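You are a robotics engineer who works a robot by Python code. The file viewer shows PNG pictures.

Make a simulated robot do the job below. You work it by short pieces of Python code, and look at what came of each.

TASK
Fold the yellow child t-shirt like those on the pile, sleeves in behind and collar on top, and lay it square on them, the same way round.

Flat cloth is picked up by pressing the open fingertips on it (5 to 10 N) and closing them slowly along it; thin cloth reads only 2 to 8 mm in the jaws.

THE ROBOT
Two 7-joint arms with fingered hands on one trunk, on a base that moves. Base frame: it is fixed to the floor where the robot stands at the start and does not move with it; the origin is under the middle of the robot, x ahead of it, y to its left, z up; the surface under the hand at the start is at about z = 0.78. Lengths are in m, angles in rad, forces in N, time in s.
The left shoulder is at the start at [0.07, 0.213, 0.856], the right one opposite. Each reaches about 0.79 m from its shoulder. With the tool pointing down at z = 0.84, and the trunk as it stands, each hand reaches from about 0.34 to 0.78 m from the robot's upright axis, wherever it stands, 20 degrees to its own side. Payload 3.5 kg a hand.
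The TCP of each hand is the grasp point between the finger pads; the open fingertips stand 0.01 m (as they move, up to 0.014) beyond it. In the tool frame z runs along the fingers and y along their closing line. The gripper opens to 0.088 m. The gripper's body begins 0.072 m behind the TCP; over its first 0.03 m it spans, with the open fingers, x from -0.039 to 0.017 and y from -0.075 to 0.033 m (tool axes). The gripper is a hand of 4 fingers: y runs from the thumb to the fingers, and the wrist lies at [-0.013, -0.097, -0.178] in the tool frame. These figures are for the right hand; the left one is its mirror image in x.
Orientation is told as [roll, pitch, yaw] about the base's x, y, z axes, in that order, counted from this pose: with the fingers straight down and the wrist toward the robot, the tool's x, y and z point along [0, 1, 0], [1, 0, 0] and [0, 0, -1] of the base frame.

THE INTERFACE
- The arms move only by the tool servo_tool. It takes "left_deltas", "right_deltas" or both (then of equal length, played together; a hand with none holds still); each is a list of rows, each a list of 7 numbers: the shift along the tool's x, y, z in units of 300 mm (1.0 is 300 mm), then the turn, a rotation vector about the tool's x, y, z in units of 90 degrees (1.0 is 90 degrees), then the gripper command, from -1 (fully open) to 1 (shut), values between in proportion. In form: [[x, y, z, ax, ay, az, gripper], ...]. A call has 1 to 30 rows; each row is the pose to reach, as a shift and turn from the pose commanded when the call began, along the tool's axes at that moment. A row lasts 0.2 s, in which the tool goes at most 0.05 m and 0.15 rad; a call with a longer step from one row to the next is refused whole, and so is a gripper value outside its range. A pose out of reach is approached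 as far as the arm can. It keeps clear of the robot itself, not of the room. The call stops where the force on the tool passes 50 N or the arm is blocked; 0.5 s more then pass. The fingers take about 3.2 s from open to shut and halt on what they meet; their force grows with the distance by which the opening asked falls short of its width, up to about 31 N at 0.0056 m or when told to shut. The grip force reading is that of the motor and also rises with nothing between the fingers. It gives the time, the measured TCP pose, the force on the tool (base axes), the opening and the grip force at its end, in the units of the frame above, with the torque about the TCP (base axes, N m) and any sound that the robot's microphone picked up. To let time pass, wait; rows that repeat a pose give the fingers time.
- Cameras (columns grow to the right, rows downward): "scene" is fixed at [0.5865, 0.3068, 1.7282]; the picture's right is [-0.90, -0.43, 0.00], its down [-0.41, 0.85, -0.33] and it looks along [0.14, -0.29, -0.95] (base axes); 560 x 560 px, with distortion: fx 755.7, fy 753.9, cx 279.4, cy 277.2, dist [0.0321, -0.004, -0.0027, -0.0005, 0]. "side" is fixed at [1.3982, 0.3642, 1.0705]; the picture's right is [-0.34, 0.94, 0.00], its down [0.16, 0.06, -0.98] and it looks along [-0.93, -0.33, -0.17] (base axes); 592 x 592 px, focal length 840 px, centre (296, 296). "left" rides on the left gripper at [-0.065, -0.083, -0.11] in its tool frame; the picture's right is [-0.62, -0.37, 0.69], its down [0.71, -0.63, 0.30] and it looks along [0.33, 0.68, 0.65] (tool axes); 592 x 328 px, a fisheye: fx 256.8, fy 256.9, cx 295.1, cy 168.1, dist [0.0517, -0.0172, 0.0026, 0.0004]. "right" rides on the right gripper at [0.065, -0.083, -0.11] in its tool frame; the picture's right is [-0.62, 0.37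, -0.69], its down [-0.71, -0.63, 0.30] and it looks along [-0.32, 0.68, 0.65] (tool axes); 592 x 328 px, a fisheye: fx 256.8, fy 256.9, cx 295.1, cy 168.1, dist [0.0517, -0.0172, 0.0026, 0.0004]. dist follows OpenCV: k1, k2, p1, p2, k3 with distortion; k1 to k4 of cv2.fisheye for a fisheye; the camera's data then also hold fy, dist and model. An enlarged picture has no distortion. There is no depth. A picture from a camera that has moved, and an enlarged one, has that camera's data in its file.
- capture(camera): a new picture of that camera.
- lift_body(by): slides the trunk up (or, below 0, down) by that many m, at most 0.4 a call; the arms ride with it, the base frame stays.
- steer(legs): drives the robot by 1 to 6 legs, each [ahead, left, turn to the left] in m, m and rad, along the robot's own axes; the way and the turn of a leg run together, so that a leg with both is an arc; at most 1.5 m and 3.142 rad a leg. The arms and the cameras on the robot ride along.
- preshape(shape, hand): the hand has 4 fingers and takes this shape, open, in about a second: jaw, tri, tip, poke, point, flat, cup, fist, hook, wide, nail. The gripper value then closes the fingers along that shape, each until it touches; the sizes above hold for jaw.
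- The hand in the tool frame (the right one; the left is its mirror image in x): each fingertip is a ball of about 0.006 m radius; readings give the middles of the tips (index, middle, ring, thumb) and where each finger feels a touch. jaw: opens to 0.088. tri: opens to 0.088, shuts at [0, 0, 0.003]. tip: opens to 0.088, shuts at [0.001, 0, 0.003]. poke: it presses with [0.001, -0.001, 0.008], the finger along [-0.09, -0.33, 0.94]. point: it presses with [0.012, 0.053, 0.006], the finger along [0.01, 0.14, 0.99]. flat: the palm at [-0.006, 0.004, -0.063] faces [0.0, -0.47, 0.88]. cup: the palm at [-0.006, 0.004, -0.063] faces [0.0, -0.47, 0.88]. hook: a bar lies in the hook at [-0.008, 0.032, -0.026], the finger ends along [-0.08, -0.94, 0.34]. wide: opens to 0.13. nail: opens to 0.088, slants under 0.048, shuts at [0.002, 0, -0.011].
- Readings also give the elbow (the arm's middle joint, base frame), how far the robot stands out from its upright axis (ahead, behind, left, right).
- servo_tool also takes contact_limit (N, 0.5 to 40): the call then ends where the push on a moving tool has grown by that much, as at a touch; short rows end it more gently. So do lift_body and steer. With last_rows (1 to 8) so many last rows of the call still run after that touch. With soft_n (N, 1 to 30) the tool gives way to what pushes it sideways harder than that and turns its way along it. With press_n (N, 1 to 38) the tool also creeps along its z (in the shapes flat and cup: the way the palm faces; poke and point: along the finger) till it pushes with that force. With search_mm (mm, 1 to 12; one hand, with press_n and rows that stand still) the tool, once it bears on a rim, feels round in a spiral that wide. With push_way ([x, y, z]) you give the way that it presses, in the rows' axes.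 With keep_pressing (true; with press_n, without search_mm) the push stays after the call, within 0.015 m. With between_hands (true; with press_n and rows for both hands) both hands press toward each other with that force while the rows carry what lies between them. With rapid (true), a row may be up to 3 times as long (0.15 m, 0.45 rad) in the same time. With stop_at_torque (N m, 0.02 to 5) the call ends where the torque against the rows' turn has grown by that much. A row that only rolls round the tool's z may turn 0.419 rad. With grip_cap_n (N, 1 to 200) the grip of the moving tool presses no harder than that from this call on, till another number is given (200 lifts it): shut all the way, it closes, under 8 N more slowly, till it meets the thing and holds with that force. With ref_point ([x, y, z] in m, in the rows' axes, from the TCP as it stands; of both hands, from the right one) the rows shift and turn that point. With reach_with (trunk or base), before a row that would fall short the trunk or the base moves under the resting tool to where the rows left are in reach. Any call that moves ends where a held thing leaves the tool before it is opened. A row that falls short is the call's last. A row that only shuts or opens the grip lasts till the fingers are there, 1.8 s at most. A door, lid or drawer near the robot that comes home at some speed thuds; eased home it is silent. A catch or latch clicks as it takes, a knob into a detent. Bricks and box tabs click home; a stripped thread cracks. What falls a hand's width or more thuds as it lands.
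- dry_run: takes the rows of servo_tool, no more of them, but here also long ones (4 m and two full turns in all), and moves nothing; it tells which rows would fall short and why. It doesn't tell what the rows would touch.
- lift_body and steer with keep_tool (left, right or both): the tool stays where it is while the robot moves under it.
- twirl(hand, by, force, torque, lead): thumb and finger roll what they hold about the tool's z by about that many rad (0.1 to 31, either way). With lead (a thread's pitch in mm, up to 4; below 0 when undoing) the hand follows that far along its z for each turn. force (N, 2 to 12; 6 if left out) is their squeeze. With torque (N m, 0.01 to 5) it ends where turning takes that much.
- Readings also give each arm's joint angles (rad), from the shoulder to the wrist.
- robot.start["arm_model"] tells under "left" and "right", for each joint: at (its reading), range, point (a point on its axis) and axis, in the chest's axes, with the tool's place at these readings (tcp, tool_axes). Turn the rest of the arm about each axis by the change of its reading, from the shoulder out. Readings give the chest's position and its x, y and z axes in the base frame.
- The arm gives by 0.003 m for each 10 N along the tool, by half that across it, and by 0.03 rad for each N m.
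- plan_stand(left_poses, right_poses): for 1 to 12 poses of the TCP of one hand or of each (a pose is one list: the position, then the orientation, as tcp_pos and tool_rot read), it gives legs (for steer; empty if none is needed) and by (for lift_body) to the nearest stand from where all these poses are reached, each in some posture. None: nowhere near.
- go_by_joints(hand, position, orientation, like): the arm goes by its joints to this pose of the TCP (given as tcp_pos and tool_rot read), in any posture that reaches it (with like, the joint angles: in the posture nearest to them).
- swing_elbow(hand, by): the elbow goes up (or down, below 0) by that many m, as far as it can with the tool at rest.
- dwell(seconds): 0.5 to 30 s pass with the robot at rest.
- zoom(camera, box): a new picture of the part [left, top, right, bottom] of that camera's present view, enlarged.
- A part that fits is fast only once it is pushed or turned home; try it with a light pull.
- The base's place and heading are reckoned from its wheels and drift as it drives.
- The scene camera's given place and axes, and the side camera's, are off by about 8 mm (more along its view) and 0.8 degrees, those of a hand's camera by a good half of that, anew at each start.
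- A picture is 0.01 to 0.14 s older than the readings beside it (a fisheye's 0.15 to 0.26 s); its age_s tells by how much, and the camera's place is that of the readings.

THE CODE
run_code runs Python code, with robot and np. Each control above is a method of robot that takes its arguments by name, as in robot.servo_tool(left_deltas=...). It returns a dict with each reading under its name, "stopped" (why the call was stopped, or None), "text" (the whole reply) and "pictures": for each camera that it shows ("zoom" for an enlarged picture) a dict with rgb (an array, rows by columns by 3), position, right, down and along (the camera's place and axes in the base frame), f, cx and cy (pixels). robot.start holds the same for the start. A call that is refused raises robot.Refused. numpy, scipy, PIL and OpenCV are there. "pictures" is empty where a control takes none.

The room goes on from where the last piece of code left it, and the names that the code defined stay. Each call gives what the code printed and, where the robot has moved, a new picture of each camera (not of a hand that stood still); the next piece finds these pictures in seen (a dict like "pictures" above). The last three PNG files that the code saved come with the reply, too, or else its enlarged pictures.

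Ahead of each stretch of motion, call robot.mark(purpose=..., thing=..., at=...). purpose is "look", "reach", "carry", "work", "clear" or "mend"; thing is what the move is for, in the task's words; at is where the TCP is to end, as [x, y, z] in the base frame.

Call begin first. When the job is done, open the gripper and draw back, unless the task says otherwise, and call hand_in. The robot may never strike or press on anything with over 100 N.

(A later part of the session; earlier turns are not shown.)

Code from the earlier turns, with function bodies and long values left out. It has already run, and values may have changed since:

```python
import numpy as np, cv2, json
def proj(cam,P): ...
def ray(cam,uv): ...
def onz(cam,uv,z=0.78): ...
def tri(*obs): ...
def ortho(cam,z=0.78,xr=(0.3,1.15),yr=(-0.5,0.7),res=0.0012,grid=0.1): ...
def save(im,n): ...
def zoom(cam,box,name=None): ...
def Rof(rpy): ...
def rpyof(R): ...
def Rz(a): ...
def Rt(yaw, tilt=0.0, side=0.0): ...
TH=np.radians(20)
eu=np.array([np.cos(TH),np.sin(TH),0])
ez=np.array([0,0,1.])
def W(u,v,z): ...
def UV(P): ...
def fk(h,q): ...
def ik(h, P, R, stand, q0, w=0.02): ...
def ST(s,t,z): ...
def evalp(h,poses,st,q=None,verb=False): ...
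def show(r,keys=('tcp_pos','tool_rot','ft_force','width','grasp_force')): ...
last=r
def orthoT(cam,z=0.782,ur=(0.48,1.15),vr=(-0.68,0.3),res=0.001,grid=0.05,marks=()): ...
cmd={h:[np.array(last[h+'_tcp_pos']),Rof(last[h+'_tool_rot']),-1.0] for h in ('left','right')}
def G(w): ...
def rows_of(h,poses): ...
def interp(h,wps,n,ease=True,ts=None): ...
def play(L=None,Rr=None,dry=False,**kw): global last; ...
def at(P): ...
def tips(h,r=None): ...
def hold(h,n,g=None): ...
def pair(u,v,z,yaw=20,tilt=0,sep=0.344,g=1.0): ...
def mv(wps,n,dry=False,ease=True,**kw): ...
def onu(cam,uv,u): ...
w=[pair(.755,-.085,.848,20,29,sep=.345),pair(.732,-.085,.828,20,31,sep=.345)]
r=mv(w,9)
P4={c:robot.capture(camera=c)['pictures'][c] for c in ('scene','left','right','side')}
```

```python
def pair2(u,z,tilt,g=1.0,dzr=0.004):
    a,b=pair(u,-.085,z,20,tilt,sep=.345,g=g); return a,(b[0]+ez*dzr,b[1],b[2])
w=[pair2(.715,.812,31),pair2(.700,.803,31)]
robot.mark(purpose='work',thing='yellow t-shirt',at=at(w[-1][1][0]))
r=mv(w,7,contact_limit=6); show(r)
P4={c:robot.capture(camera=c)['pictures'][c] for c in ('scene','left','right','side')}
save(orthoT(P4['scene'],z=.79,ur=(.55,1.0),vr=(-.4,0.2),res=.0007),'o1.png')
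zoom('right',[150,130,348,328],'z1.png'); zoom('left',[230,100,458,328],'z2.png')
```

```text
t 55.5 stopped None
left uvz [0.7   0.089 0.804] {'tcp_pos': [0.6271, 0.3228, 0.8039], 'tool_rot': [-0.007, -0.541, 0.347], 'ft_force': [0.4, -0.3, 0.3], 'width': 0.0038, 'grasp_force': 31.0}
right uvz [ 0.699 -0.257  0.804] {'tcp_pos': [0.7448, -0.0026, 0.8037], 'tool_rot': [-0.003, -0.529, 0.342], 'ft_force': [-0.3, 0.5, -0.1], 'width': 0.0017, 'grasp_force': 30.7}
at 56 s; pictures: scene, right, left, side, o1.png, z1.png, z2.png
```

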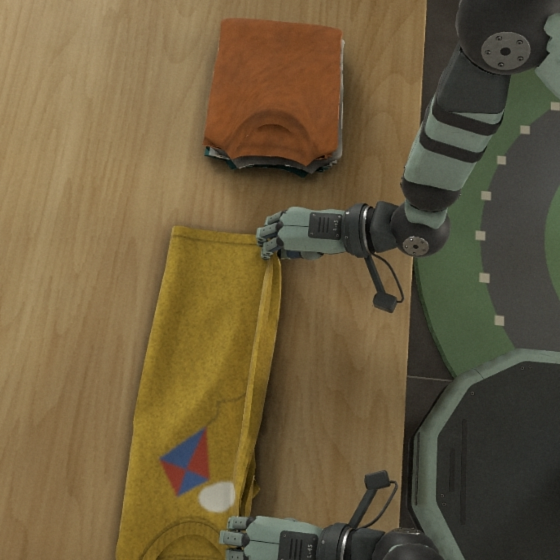

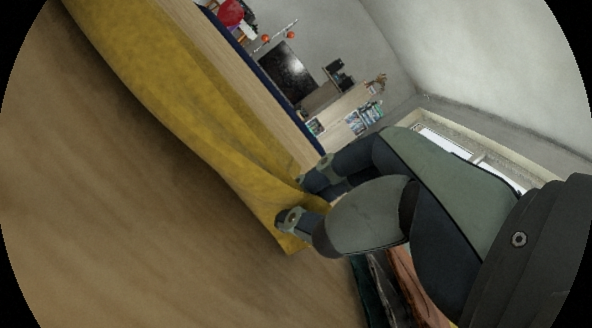

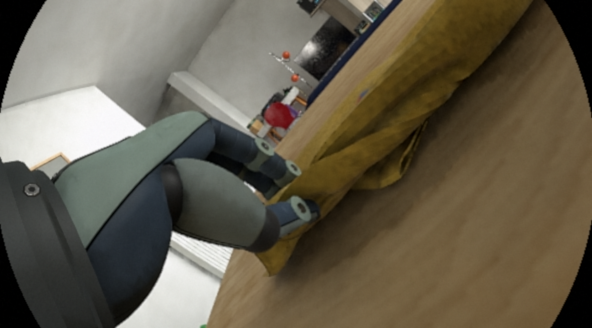

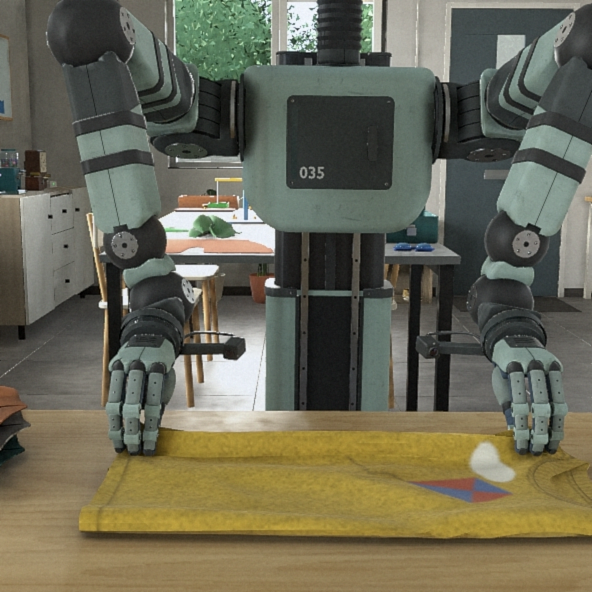

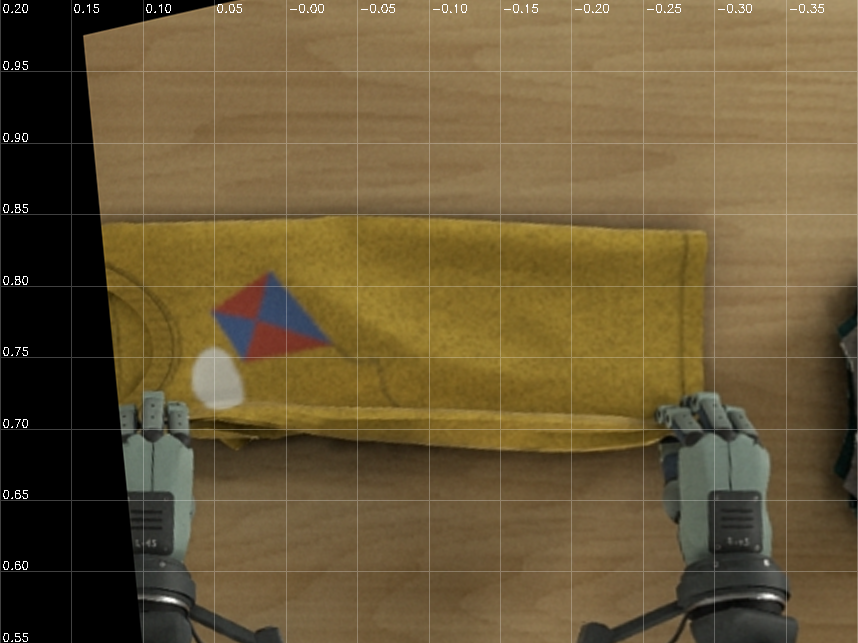

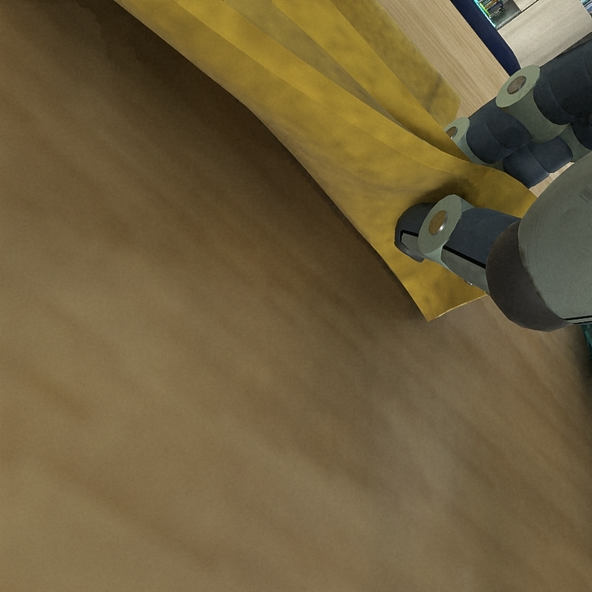

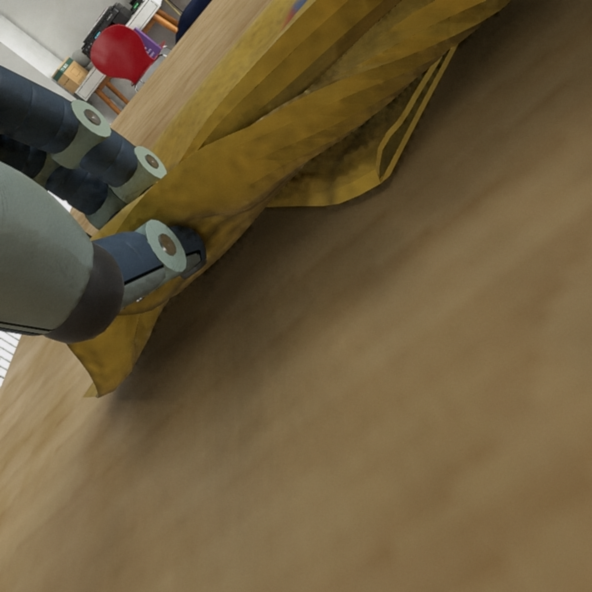

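```python
robot.mark(purpose='clear',thing='yellow t-shirt',at=at(W(.63,-.2575,.84)))
def pg(u,z,tilt,wd): return pair2(u,z,tilt,G(wd))
w=[pg(.697,.804,31,.015),pg(.692,.806,31,.032)]
r=mv(w,7,ease=False); show(r)
w=[pg(.66,.808,31,.036),pg(.63,.84,25,.045)]
r=mv(w,10); show(r)
P5={c:robot.capture(camera=c)['pictures'][c] for c in ('scene','left','right','side')}
save(orthoT(P5['scene'],z=.79,ur=(.55,1.0),vr=(-.4,0.2),res=.0007),'o1.png')
```

```text
t 57.4 stopped None
left uvz [0.692 0.089 0.807] {'tcp_pos': [0.6198, 0.3199, 0.8069], 'tool_rot': [-0.007, -0.543, 0.348], 'ft_force': [0.2, 0.2, 0.2], 'width': 0.0288, 'grasp_force': 0.1}
right uvz [ 0.691 -0.257  0.807] {'tcp_pos': [0.7375, -0.0051, 0.8066], 'tool_rot': [-0.003, -0.529, 0.342], 'ft_force': [-0.1, 0.1, -0.2], 'width': 0.029, 'grasp_force': 0.0}
t 59.8 stopped None
left uvz [0.629 0.089 0.84 ] {'tcp_pos': [0.5606, 0.2986, 0.8398], 'tool_rot': [-0.01, -0.442, 0.342], 'ft_force': [0.1, 0.3, 0.3], 'width': 0.0434, 'grasp_force': 0.1}
right uvz [ 0.629 -0.257  0.841] {'tcp_pos': [0.6786, -0.0264, 0.8409], 'tool_rot': [-0.005, -0.421, 0.341], 'ft_force': [-0.2, -0.2, -0.1], 'width': 0.0446, 'grasp_force': 0.1}
at 60 s; pictures: scene, right, left, side, o1.png
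```

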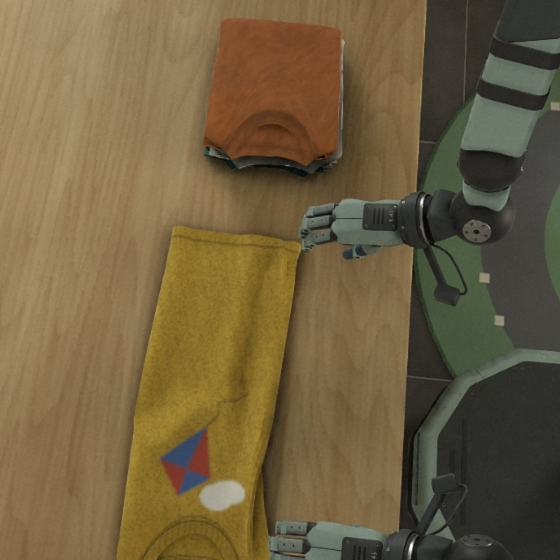

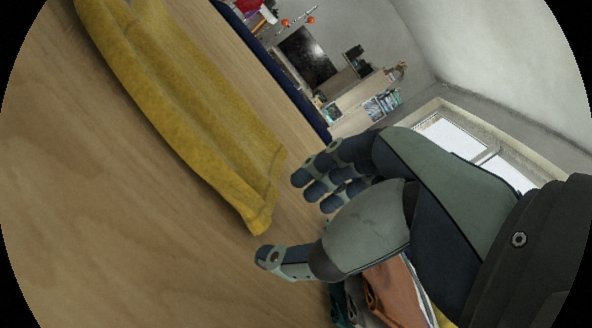

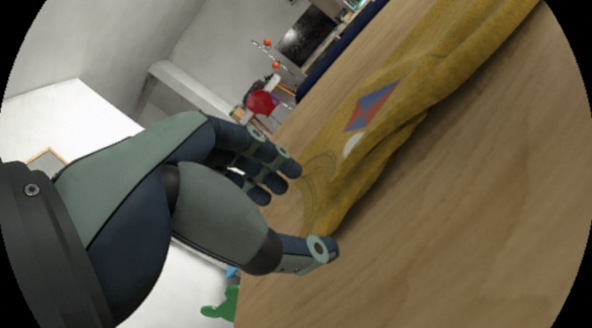

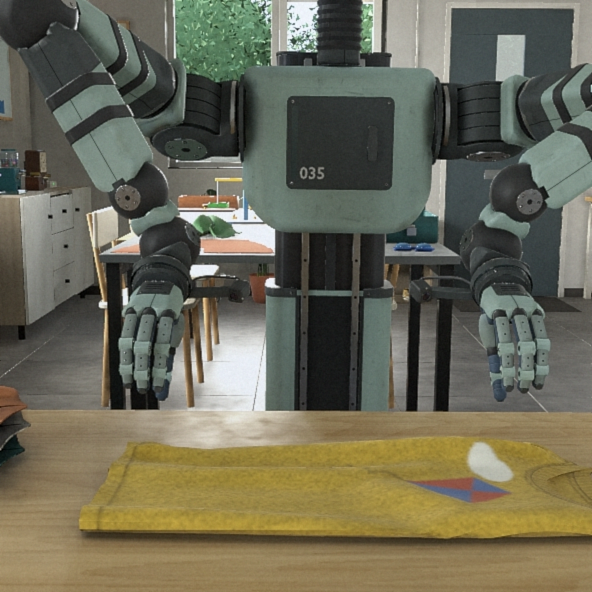

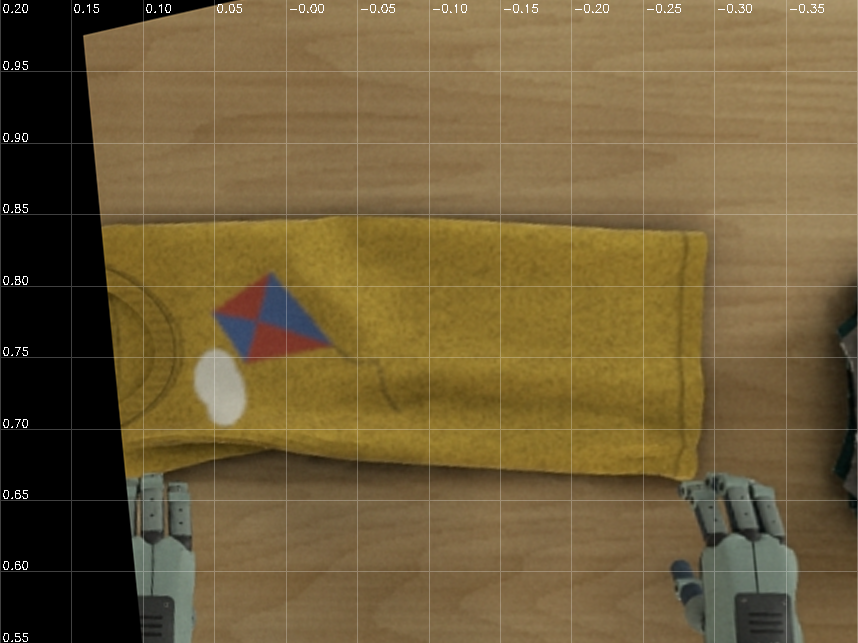

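```python
zoom('left',[270,40,480,250],'z1.png'); zoom('right',[170,100,320,250],'z2.png'); zoom('scene',[100,370,290,560],'z3.png')
print(last['text'])
```

```text
t: 59.8
left_tcp_pos: [0.5606, 0.2986, 0.8398]
left_tool_rot: [-0.01, -0.442, 0.342]
left_ft_force: [0.1, 0.3, 0.3]
left_wrist_torque: [-0.05, 0.06, 0.01]
left_width: 0.0434
left_grasp_force: 0.1
left_shape: jaw
left_fingertips: [[-0.0043, 0.0285, 0.003], [0.0113, 0.027, 0.0029], [0.0227, 0.029, -0.0003], [0.0006, -0.0285, 0.0027]]
left_joint angles: [1.803, 0.674, 0.834, 2.293, 0.637, 1.311, -0.391]
left_elbow: [0.3192, 0.4453, 1.153]
right_tcp_pos: [0.6786, -0.0264, 0.8409]
right_tool_rot: [-0.005, -0.421, 0.341]
right_ft_force: [-0.2, -0.2, -0.1]
right_wrist_torque: [0.01, -0.02, 0.01]
right_width: 0.0446
right_grasp_force: 0.1
right_shape: jaw
right_fingertips: [[0.0056, 0.0278, 0.0034], [-0.01, 0.0278, 0.003], [-0.024, 0.0287, -0.0001], [-0.0002, -0.0284, 0.0023]]
right_joint angles: [2.087, 0.517, 0.312, 2.314, 0.054, 1.23, -0.538]
right_elbow: [0.568, -0.2422, 1.2199]
left joints allow a turn about the tool's z of: [0.0, 0.0]
right joints allow a turn about the tool's z of: [0.0, 0.0]
trunk travel left (down, up): [-0.679, 0.161]
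robot x, y, heading: [0.1577, -0.0176, 0.351]
stands out: [0.53, 0.26, 0.46, 0.41]
chest position: [0.1641, -0.0073, 1.1163]
chest axes: [[0.9393, 0.3429, -0.0104], [-0.343, 0.9393, -0.0074], [0.0072, 0.0106, 0.9999]]
at 60 s; pictures: z1.png, z2.png, z3.png
```

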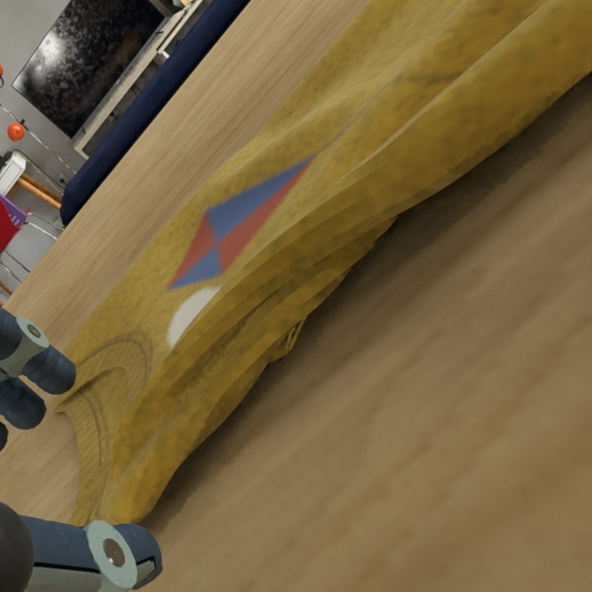

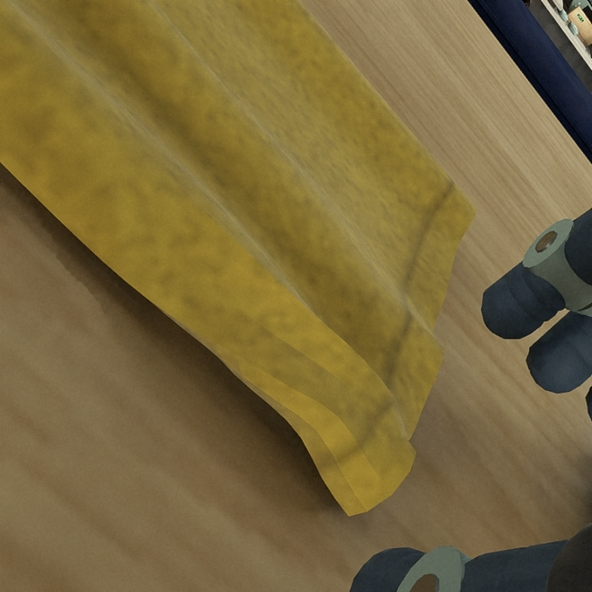

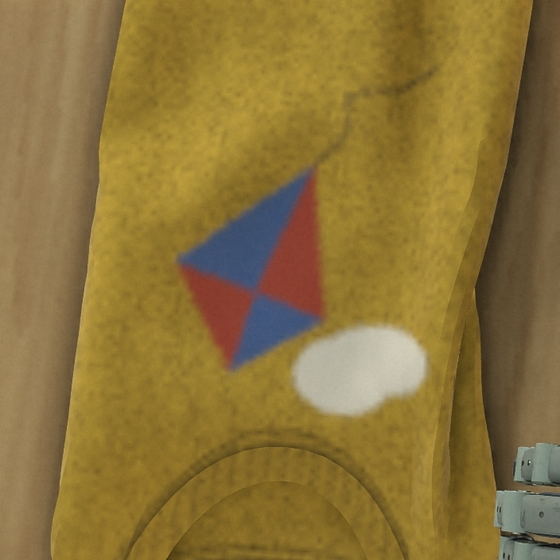

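```python
import itertools,time
t0=time.time()
qL=np.array(last['left_joint angles']); qR=np.array(last['right_joint angles'])
for far in ('right','left'):
  uL,uR=((.70,.815) if far=='right' else (.815,.70))
  for bu,bv,hd in itertools.product((0.2,0.27),(-0.1,-0.25,-0.35,-0.5),(0,)):
    b=W(bu,bv,0); st=[b[0],b[1],TH+np.radians(hd),1.116]
    res=[]
    for h,u,yw,tl in (('left',uL,-70,-15),('right',uR,110,25)):
        res.append(list(map(float,evalp(h,((W(u,-.08,.795),Rt(yw)),(W(u-.02,-.15,1.07),Rt(yw)),(W(u-.035,-.37,1.05),Rt(yw)),(W(u-.035,-.57,.87),Rt(yw)),(W(u-.035,-.57,.87),Rt(yw,tl))),st))))
    print(far,bu,bv,hd,res)
print(time.time()-t0)
```

```text
right 0.2 -0.1 0 [[0.55, 0.59, -0.005, -0.115, -0.131], [0.26, 0.54, 0.54, -0.02, -0.045]]
right 0.2 -0.25 0 [[0.76, 0.39, 0.45, -0.027, -0.049], [-0.029, -0.003, 0.7, 0.72, -0.004]]
right 0.2 -0.35 0 [[0.86, 0.33, 0.46, 0.11, -0.01], [-0.066, -0.026, 0.51, 0.83, 0.69]]
right 0.2 -0.5 0 [[0.73, 0.41, 0.32, 0.43, 0.35], [-0.147, -0.084, 0.06, 0.6, 0.83]]
right 0.27 -0.1 0 [[0.63, 0.55, 0.08, -0.102, -0.12], [0.41, 0.57, 0.44, 0.47, -0.019]]
right 0.27 -0.25 0 [[0.69, 0.37, 0.59, -0.015, -0.039], [0.01, 0.31, 0.48, 0.82, 0.62]]
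right 0.27 -0.35 0 [[0.83, 0.11, 0.3, 0.17, 0.0], [-0.037, 0.0, 0.6, 0.8, 0.94]]
right 0.27 -0.5 0 [[0.71, 0.17, 0.12, 0.41, 0.4], [-0.118, -0.061, 0.32, 0.83, 1.01]]
left 0.2 -0.1 0 [[0.39, 0.34, -0.039, -0.15, -0.163], [0.47, 0.51, 0.3, 0.65, 0.01]]
left 0.2 -0.25 0 [[0.53, 0.66, 0.18, -0.062, -0.079], [0.13, 0.47, 0.57, 0.7, 0.73]]
left 0.2 -0.35 0 [[-0.003, 0.58, 0.48, -0.021, -0.039], [-0.023, 0.12, 0.71, 0.8, 0.94]]
left 0.2 -0.5 0 [[-0.031, -0.006, 0.75, 0.35, 0.13], [-0.102, -0.05, 0.43, 0.75, 0.78]]
left 0.27 -0.1 0 [[0.49, 0.51, -0.017, -0.127, -0.141], [0.54, 0.51, 0.27, 0.49, 0.32]]
left 0.27 -0.25 0 [[0.73, 0.52, 0.35, -0.039, -0.059], [0.23, 0.59, 0.51, 0.54, 0.55]]
left 0.27 -0.35 0 [[0.85, 0.5, 0.54, 0.01, -0.02], [-0.005, 0.26, 0.57, 0.51, 0.65]]
left 0.27 -0.5 0 [[0.19, 0.48, 0.54, 0.5, 0.32], [-0.083, -0.037, 0.53, 0.44, 0.48]]
5.283257961273193
at 60 s; pictures: none, as the robot has not moved
```

```python
for bu,bv in ((0.142,-0.07),(0.2,-0.07),(0.24,-0.07)):
    b=W(bu,bv,0); st=[b[0],b[1],TH,1.116]
    print(bu,[list(map(float,evalp(h,((W(u,-.08,.795),Rt(yw)),(W(u-.02,-.08,.95),Rt(yw)),(W(u-.035,-.08,1.07),Rt(yw))),st))) for h,u,yw in (('left',.815,-70),('right',.70,110))])
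VM=-0.078
L=interp('left',[(W(.68,.04,.885),Rt(-15,12),G(.05)),(W(.815,VM,.85),Rt(-70),G(.056))],22,ts=[0,.4,1])
Rr=interp('right',[(W(.64,-.2,.885),Rt(55,12),G(.05)),(W(.70,VM,.85),Rt(110),G(.056))],22,ts=[0,.4,1])
t=play(L,Rr,dry=True)
```

```text
0.142 [[-0.027, -0.008, -0.008], [0.45, 0.56, 0.62]]
0.2 [[0.31, 0.47, 0.49], [0.52, 0.68, 0.56]]
0.24 [[0.4, 0.52, 0.58], [0.56, 0.66, 0.56]]
left hand would fall short: row 20, 21, 22 (row 20: the arm is stretched; short by 0.009 m and 0.035 rad; no clear posture reaches the last pose from here; it does with the base 0.1 m ahead and 0.0 to the left; it does with the tool turned by [0.175, -0.489, 0.0] rad about the base axes; with reach_with the robot looks for a place from which the rows are in reach)
left fingertips at the last pose, as now bent (base frame): [[0.796, 0.178, 0.848], [0.81, 0.183, 0.849], [0.823, 0.187, 0.852], [0.783, 0.233, 0.849]]
right fingertips at the last pose, as now bent (base frame): [[0.67, 0.191, 0.843], [0.684, 0.196, 0.843], [0.696, 0.202, 0.846], [0.694, 0.139, 0.843]]
at 60 s; pictures: scene, side
```

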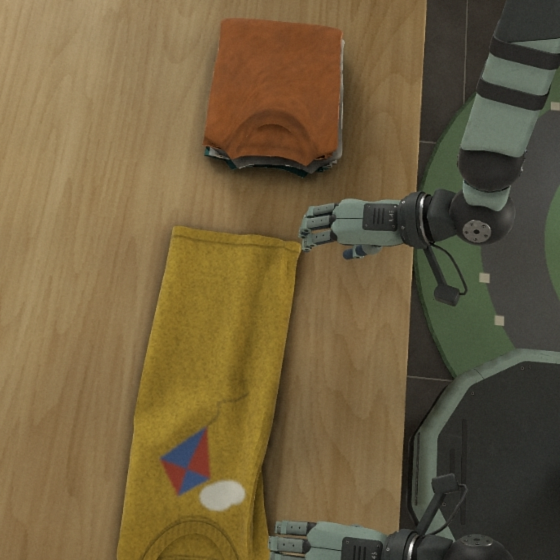

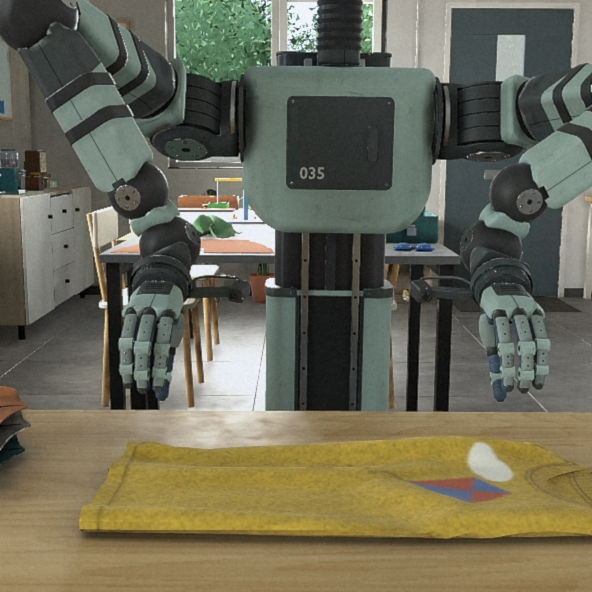

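```python
L=interp('left',[(W(.65,.04,.875),Rt(-15,12),G(.05)),(W(.715,VM,.865),Rt(-70),G(.056))],20,ts=[0,.4,1])
Rr=interp('right',[(W(.615,-.2,.875),Rt(55,12),G(.05)),(W(.60,VM,.865),Rt(110),G(.056))],20,ts=[0,.4,1])
t=play(L,Rr,dry=True)
def sync(r):
    global last
    last=r
    for h in ('left','right'): cmd[h]=[np.array(r[h+'_tcp_pos']),Rof(r[h+'_tool_rot']),cmd[h][2]]
if 'every row is in reach' in t:
    robot.mark(purpose='reach',thing='yellow t-shirt',at=at(W(.70,VM,.80)))
    r=play(L,Rr); show(r)
    if not r['stopped']:
        r=robot.steer(legs=[[0.1,0,0]]); sync(r); print(r['text'])
```

```text
every row is in reach
left fingertips at the last pose, as now bent (base frame): [[0.702, 0.144, 0.863], [0.716, 0.149, 0.864], [0.729, 0.153, 0.867], [0.689, 0.199, 0.863]]
right fingertips at the last pose, as now bent (base frame): [[0.576, 0.157, 0.859], [0.59, 0.162, 0.859], [0.602, 0.168, 0.862], [0.6, 0.105, 0.859]]
t 64.8 stopped None
left uvz [ 0.714 -0.077  0.866] {'tcp_pos': [0.6976, 0.172, 0.8662], 'tool_rot': [-0.003, -0.005, -1.22], 'ft_force': [-0.1, 0.0, 0.0], 'width': 0.0569, 'grasp_force': 0.0}
right uvz [ 0.6   -0.077  0.862] {'tcp_pos': [0.5906, 0.1325, 0.8621], 'tool_rot': [0.005, -0.004, 1.915], 'ft_force': [-0.1, -0.4, 0.1], 'width': 0.0564, 'grasp_force': 0.0}
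t: 66.7
left_tcp_pos: [0.7886, 0.2086, 0.8668]
left_tool_rot: [-0.002, -0.005, -1.216]
left_ft_force: [-0.2, 0.2, 0.0]
left_wrist_torque: [-0.03, -0.01, -0.01]
left_width: 0.0569
left_grasp_force: 0.0
left_shape: jaw
left_fingertips: [[-0.0053, 0.034, 0.0039], [0.0089, 0.0329, 0.0029], [0.0231, 0.0342, -0.0001], [0.0002, -0.034, 0.0027]]
left_joint angles: [1.948, 0.012, 0.417, 1.134, -0.33, -0.721, -1.21]
left_elbow: [0.5088, 0.3298, 1.1991]
right_tcp_pos: [0.6819, 0.1687, 0.862]
right_tool_rot: [0.005, -0.004, 1.92]
right_ft_force: [-0.7, -0.5, -0.2]
right_wrist_torque: [0.07, -0.07, -0.06]
right_width: 0.0564
right_grasp_force: 0.0
right_shape: jaw
right_fingertips: [[0.005, 0.0338, 0.0029], [-0.0104, 0.0323, 0.0035], [-0.0239, 0.0343, 0.0002], [0.0004, -0.0342, 0.0032]]
right_joint angles: [2.227, 0.058, 0.283, 1.792, -0.417, -0.333, -1.285]
right_elbow: [0.6261, -0.0818, 1.273]
trunk travel left (down, up): [-0.678, 0.162]
robot x, y, heading: [0.2474, 0.0118, 0.358]
stands out: [0.63, 0.26, 0.28, 0.27]
chest position: [0.2572, 0.0266, 1.1157]
chest axes: [[0.9376, 0.3475, -0.0114], [-0.3475, 0.9376, -0.0074], [0.0081, 0.0109, 0.9999]]
at 67 s; pictures: scene, right, left, side
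```

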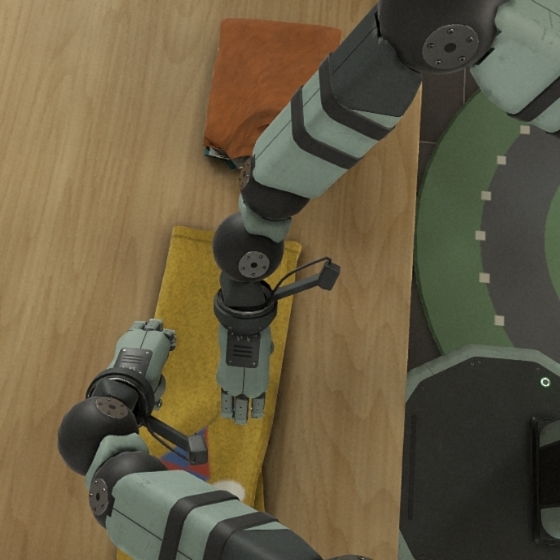

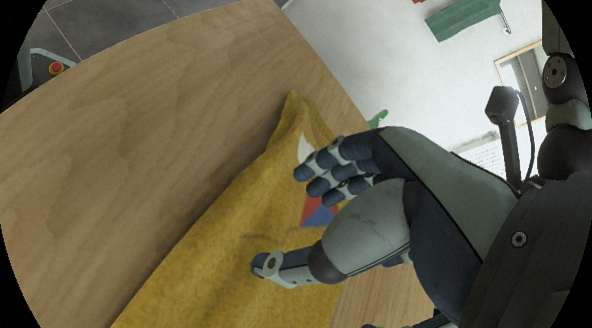

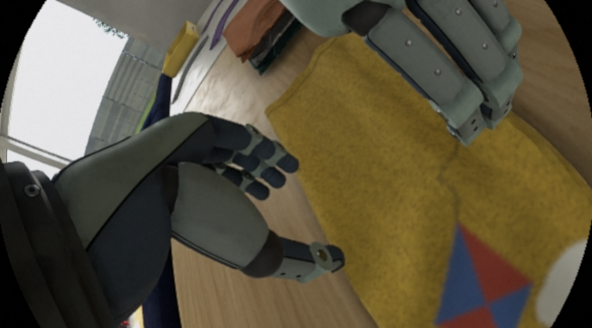

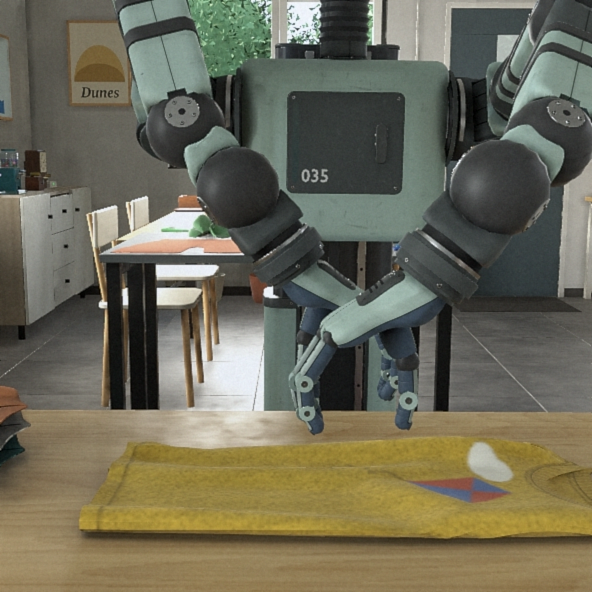

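```python
P6=dict(seen)
mk=list(tips('right'))+list(tips('left'))
save(orthoT(P6['right'],z=.79,ur=(.55,.95),vr=(-.35,0.25),res=.0007,marks=mk),'o1.png')
save(orthoT(P6['left'],z=.79,ur=(.55,.95),vr=(-.35,0.25),res=.0007,marks=mk),'o2.png')
zs_=zoom('scene',[110,290,290,470]); zd_=zoom('side',[270,320,450,500])
def dots(p,Ps):
    im=p['rgb'].copy()
    for q in proj(p,np.array(Ps)): cv2.circle(im,(int(round(q[0])),int(round(q[1]))),3,(255,0,0),-1)
    return im
save(np.hstack([dots(zs_,mk),dots(zd_,mk)[:560]]),'o3.png')
print([UV(p) for p in mk])
```

```text
[array([ 0.693, -0.041,  0.859]), array([ 0.709, -0.042,  0.859]), array([ 0.722, -0.04 ,  0.862]), array([ 0.698, -0.109,  0.859]), array([ 0.807, -0.108,  0.863]), array([ 0.821, -0.107,  0.864]), array([ 0.836, -0.108,  0.867]), array([ 0.812, -0.04 ,  0.864])]
at 67 s; pictures: o1.png, o2.png, o3.png
```

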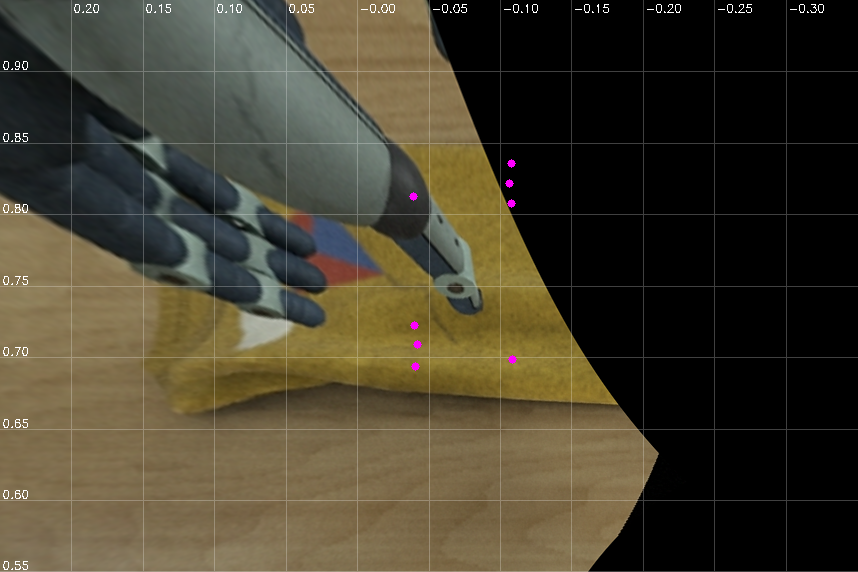

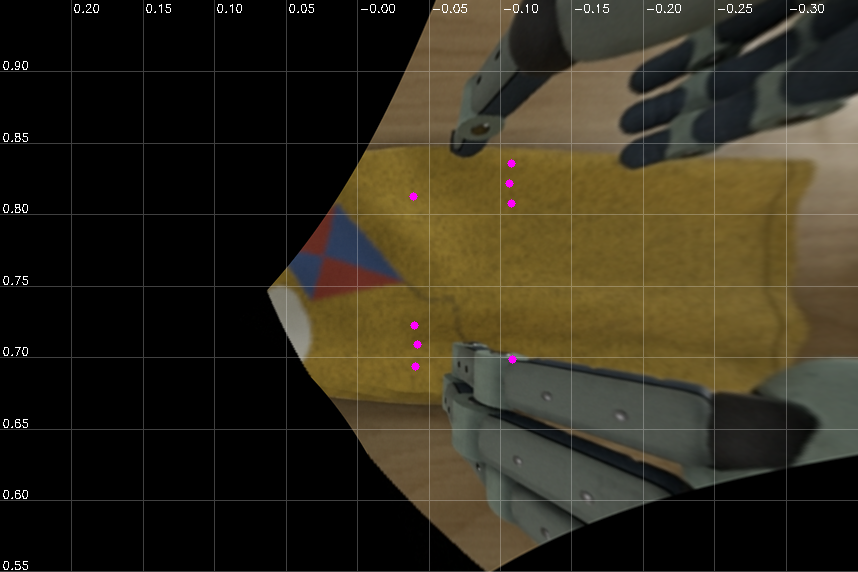

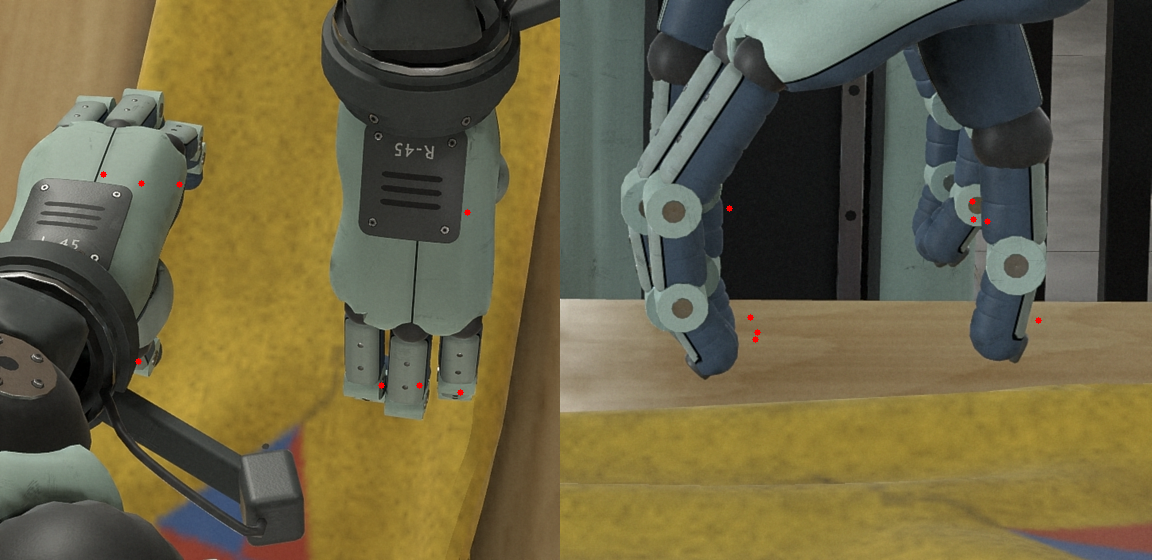

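```python
VM=-0.074
robot.mark(purpose='reach',thing='yellow t-shirt',at=at(W(.698,VM,.795)))
r=play(interp('left',[(W(.815,VM,.808),Rt(-70),G(.056))],6),interp('right',[(W(.698,VM,.808),Rt(110),G(.056))],6),contact_limit=4); show(r)
r=play(hold('left',9),hold('right',9),press_n=7); show(r)
```

```text
t 69.4 stopped None
left uvz [ 0.814 -0.073  0.808] {'tcp_pos': [0.7904, 0.2096, 0.8077], 'tool_rot': [-0.004, -0.004, -1.216], 'ft_force': [0.1, 0.1, 0.0], 'width': 0.0569, 'grasp_force': 0.1}
right uvz [ 0.698 -0.073  0.808] {'tcp_pos': [0.6809, 0.1698, 0.8083], 'tool_rot': [0.007, -0.005, 1.918], 'ft_force': [-0.1, -0.3, 0.1], 'width': 0.0564, 'grasp_force': 0.0}
t 71.7 stopped None
left uvz [ 0.814 -0.074  0.791] {'tcp_pos': [0.7901, 0.2093, 0.7914], 'tool_rot': [0.0, -0.002, -1.225], 'ft_force': [-1.3, 0.5, 6.3], 'width': 0.0538, 'grasp_force': 0.1}
right uvz [ 0.698 -0.072  0.794] {'tcp_pos': [0.6805, 0.1707, 0.794], 'tool_rot': [-0.004, -0.007, 1.918], 'ft_force': [0.0, -2.0, 8.0], 'width': 0.0562, 'grasp_force': 0.1}
at 72 s; pictures: scene, right, left, side
```

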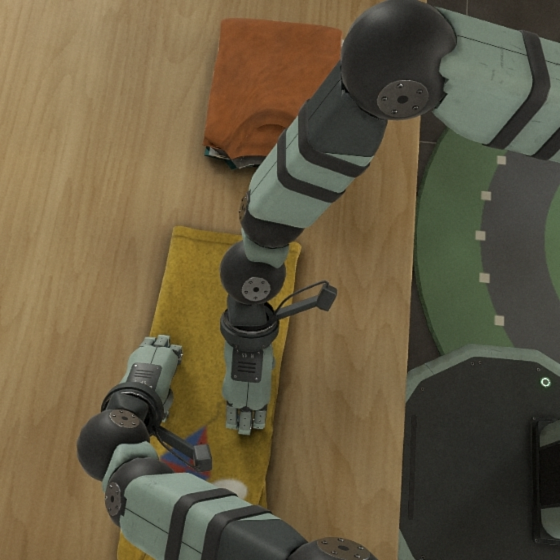

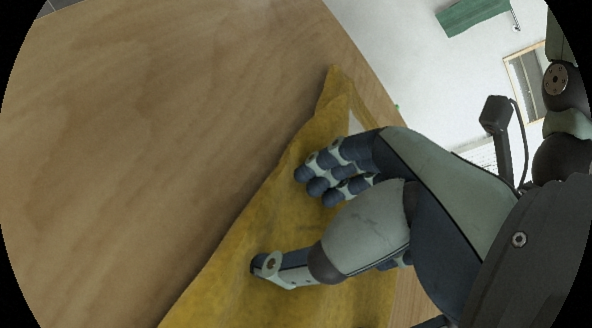

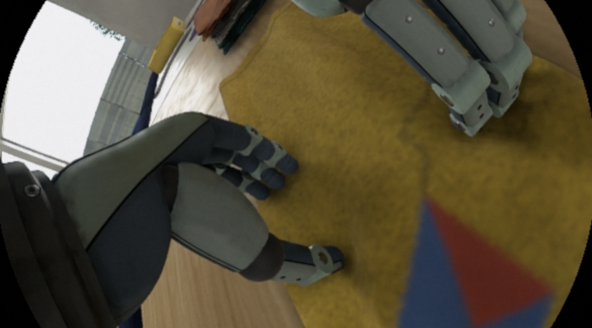

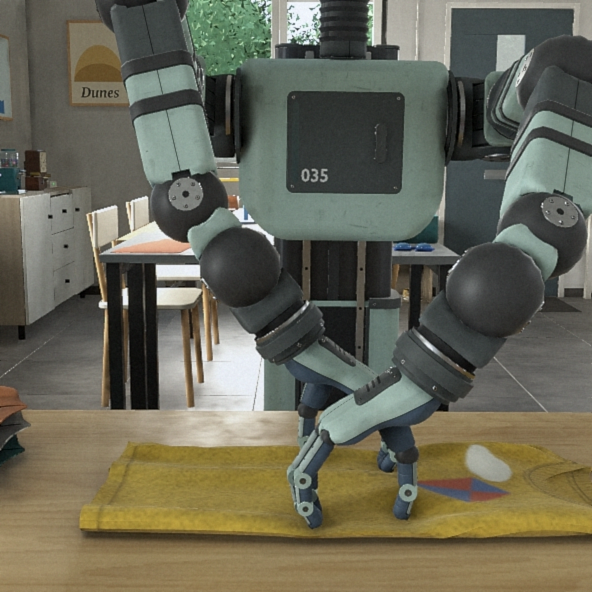

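```python
robot.mark(purpose='work',thing='yellow t-shirt',at=at(cmd['right'][0]))
L=hold('left',14,1.0); Rr=hold('right',14,1.0)
r=play(L+[L[-1]]*2,Rr+[Rr[-1]]*2,press_n=7); show(r); print(r['left_fingertips'],r['right_fingertips'])
zoom('side',[260,400,450,590],'z1.png'); zoom('right',[190,110,370,290],'z2.png'); zoom('left',[220,120,400,300],'z3.png')
```

```text
t 81.7 stopped None
left uvz [ 0.814 -0.074  0.792] {'tcp_pos': [0.7905, 0.2089, 0.7918], 'tool_rot': [-0.002, -0.002, -1.225], 'ft_force': [-1.1, -0.6, 7.1], 'width': 0.0043, 'grasp_force': 31.0}
right uvz [ 0.698 -0.072  0.793] {'tcp_pos': [0.6806, 0.171, 0.7935], 'tool_rot': [-0.004, -0.007, 1.919], 'ft_force': [0.5, 0.6, 7.9], 'width': 0.0055, 'grasp_force': 30.8}
[[-0.0063, 0.0097, 0.0043], [0.0117, 0.0087, 0.0034], [0.0225, 0.0044, 0.0004], [-0.0002, -0.0032, 0.0005]] [[0.0061, 0.008, 0.0027], [-0.0103, 0.0073, 0.0015], [-0.0238, 0.0046, 0.0015], [0.0012, -0.0072, 0.0013]]
at 82 s; pictures: scene, right, left, side, z1.png, z2.png, z3.png
```

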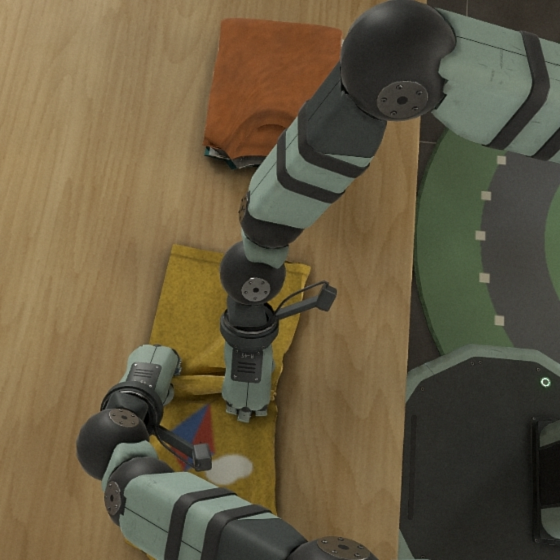

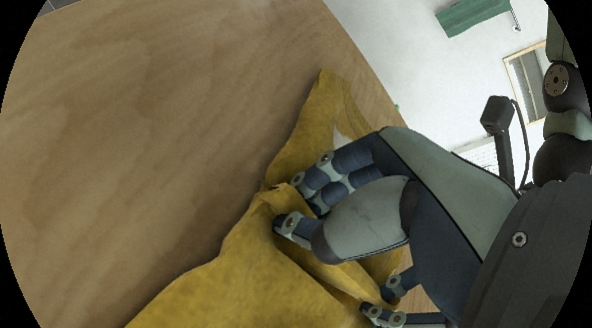

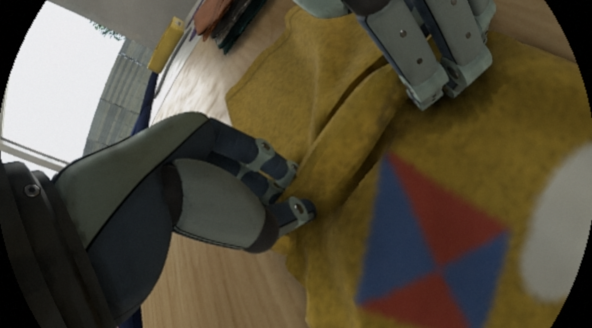

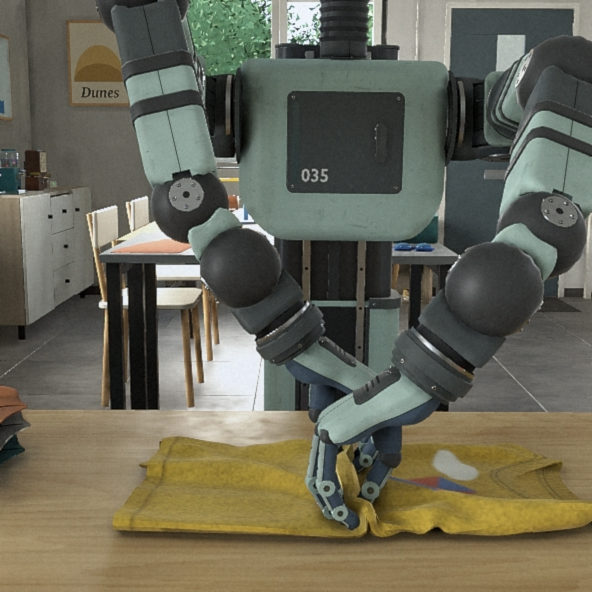

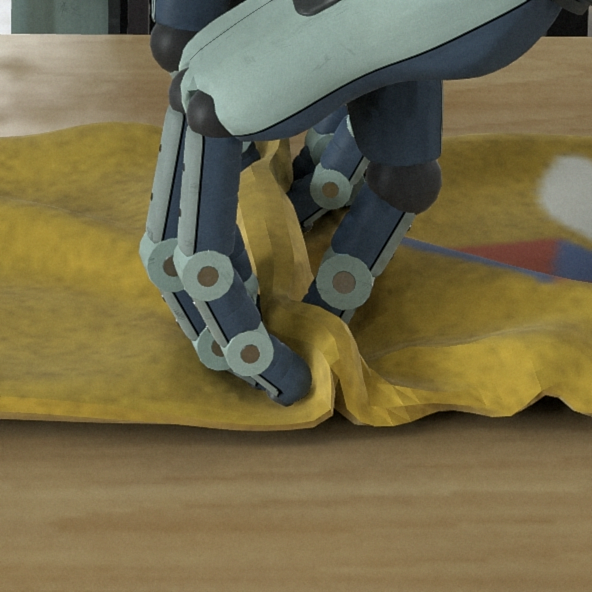

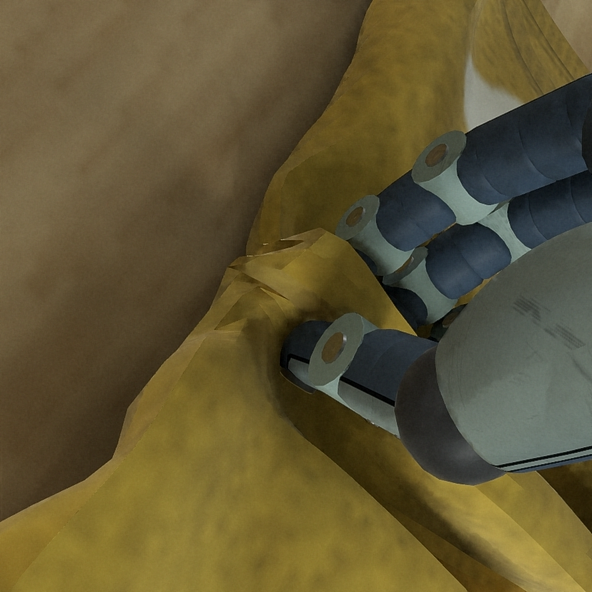

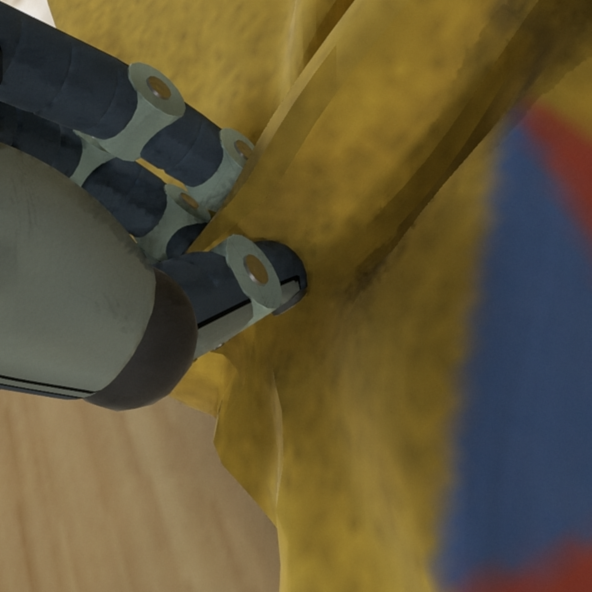

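```python
P7=dict(seen)
save(orthoT(P7['scene'],z=.79,ur=(.55,1.0),vr=(-.4,0.2),res=.0007),'o1.png')
zoom('side',[412,400,592,580],'z1.png'); zoom('side',[90,400,270,580],'z2.png')
```

```text
at 82 s; pictures: o1.png, z1.png, z2.png
```

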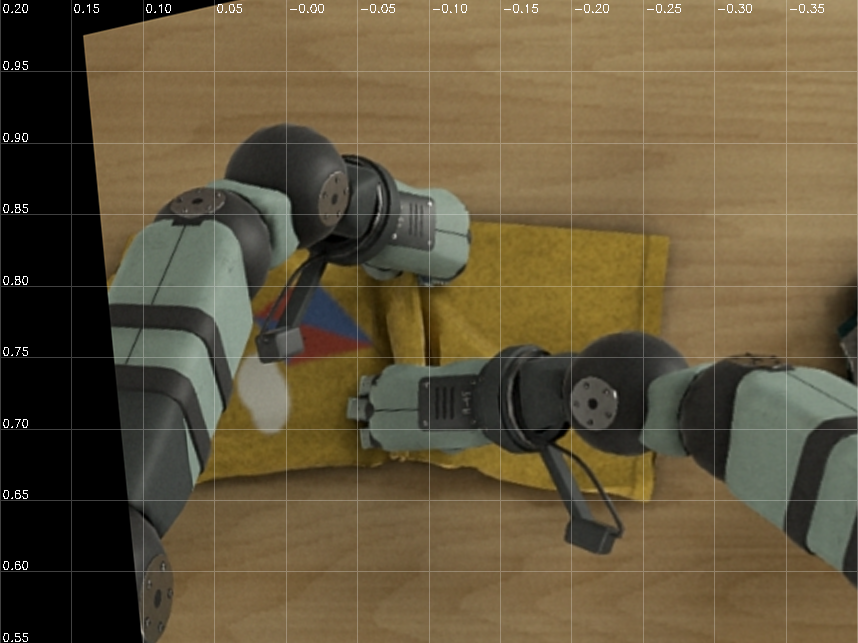

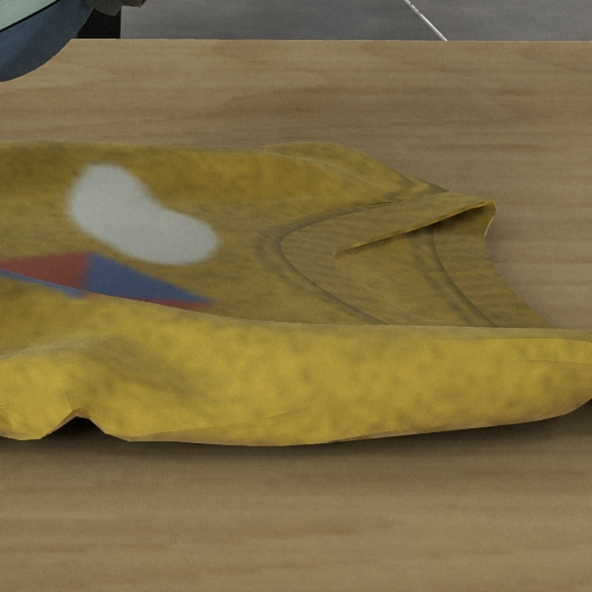

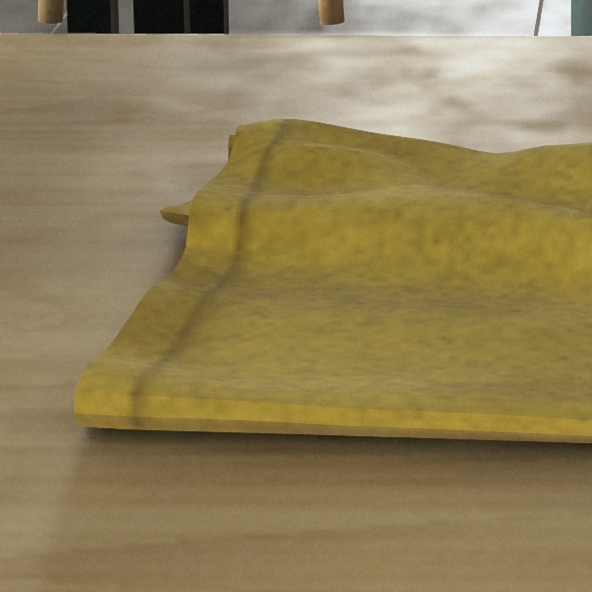

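```python
def pr2(u,v,z,tl=0,tr=0,g=1.0,sep=0.118,yaw=0):
    d=Rz(np.radians(yaw))@eu; c=W(u,v,z)
    return (c+d*sep/2,Rt(-70+yaw,tl),g),(c-d*sep/2,Rt(110+yaw,tr),g)
w=[pr2(.756,-.073,.82),pr2(.756,-.073,.885)]
robot.mark(purpose='work',thing='yellow t-shirt',at=at(w[-1][1][0]))
r=mv(w,12); show(r)
zoom('side',[180,300,540,592],'z1.png')
```

```text
t 84.8 stopped None
left uvz [ 0.816 -0.072  0.881] {'tcp_pos': [0.791, 0.2112, 0.8812], 'tool_rot': [0.003, 0.0, -1.215], 'ft_force': [-0.2, -0.3, -0.3], 'width': 0.0034, 'grasp_force': 30.9}
right uvz [ 0.697 -0.073  0.881] {'tcp_pos': [0.6801, 0.1693, 0.8814], 'tool_rot': [0.002, 0.009, 1.92], 'ft_force': [0.4, 0.1, -0.3], 'width': 0.0038, 'grasp_force': 31.0}
at 85 s; pictures: scene, right, left, side, z1.png
```

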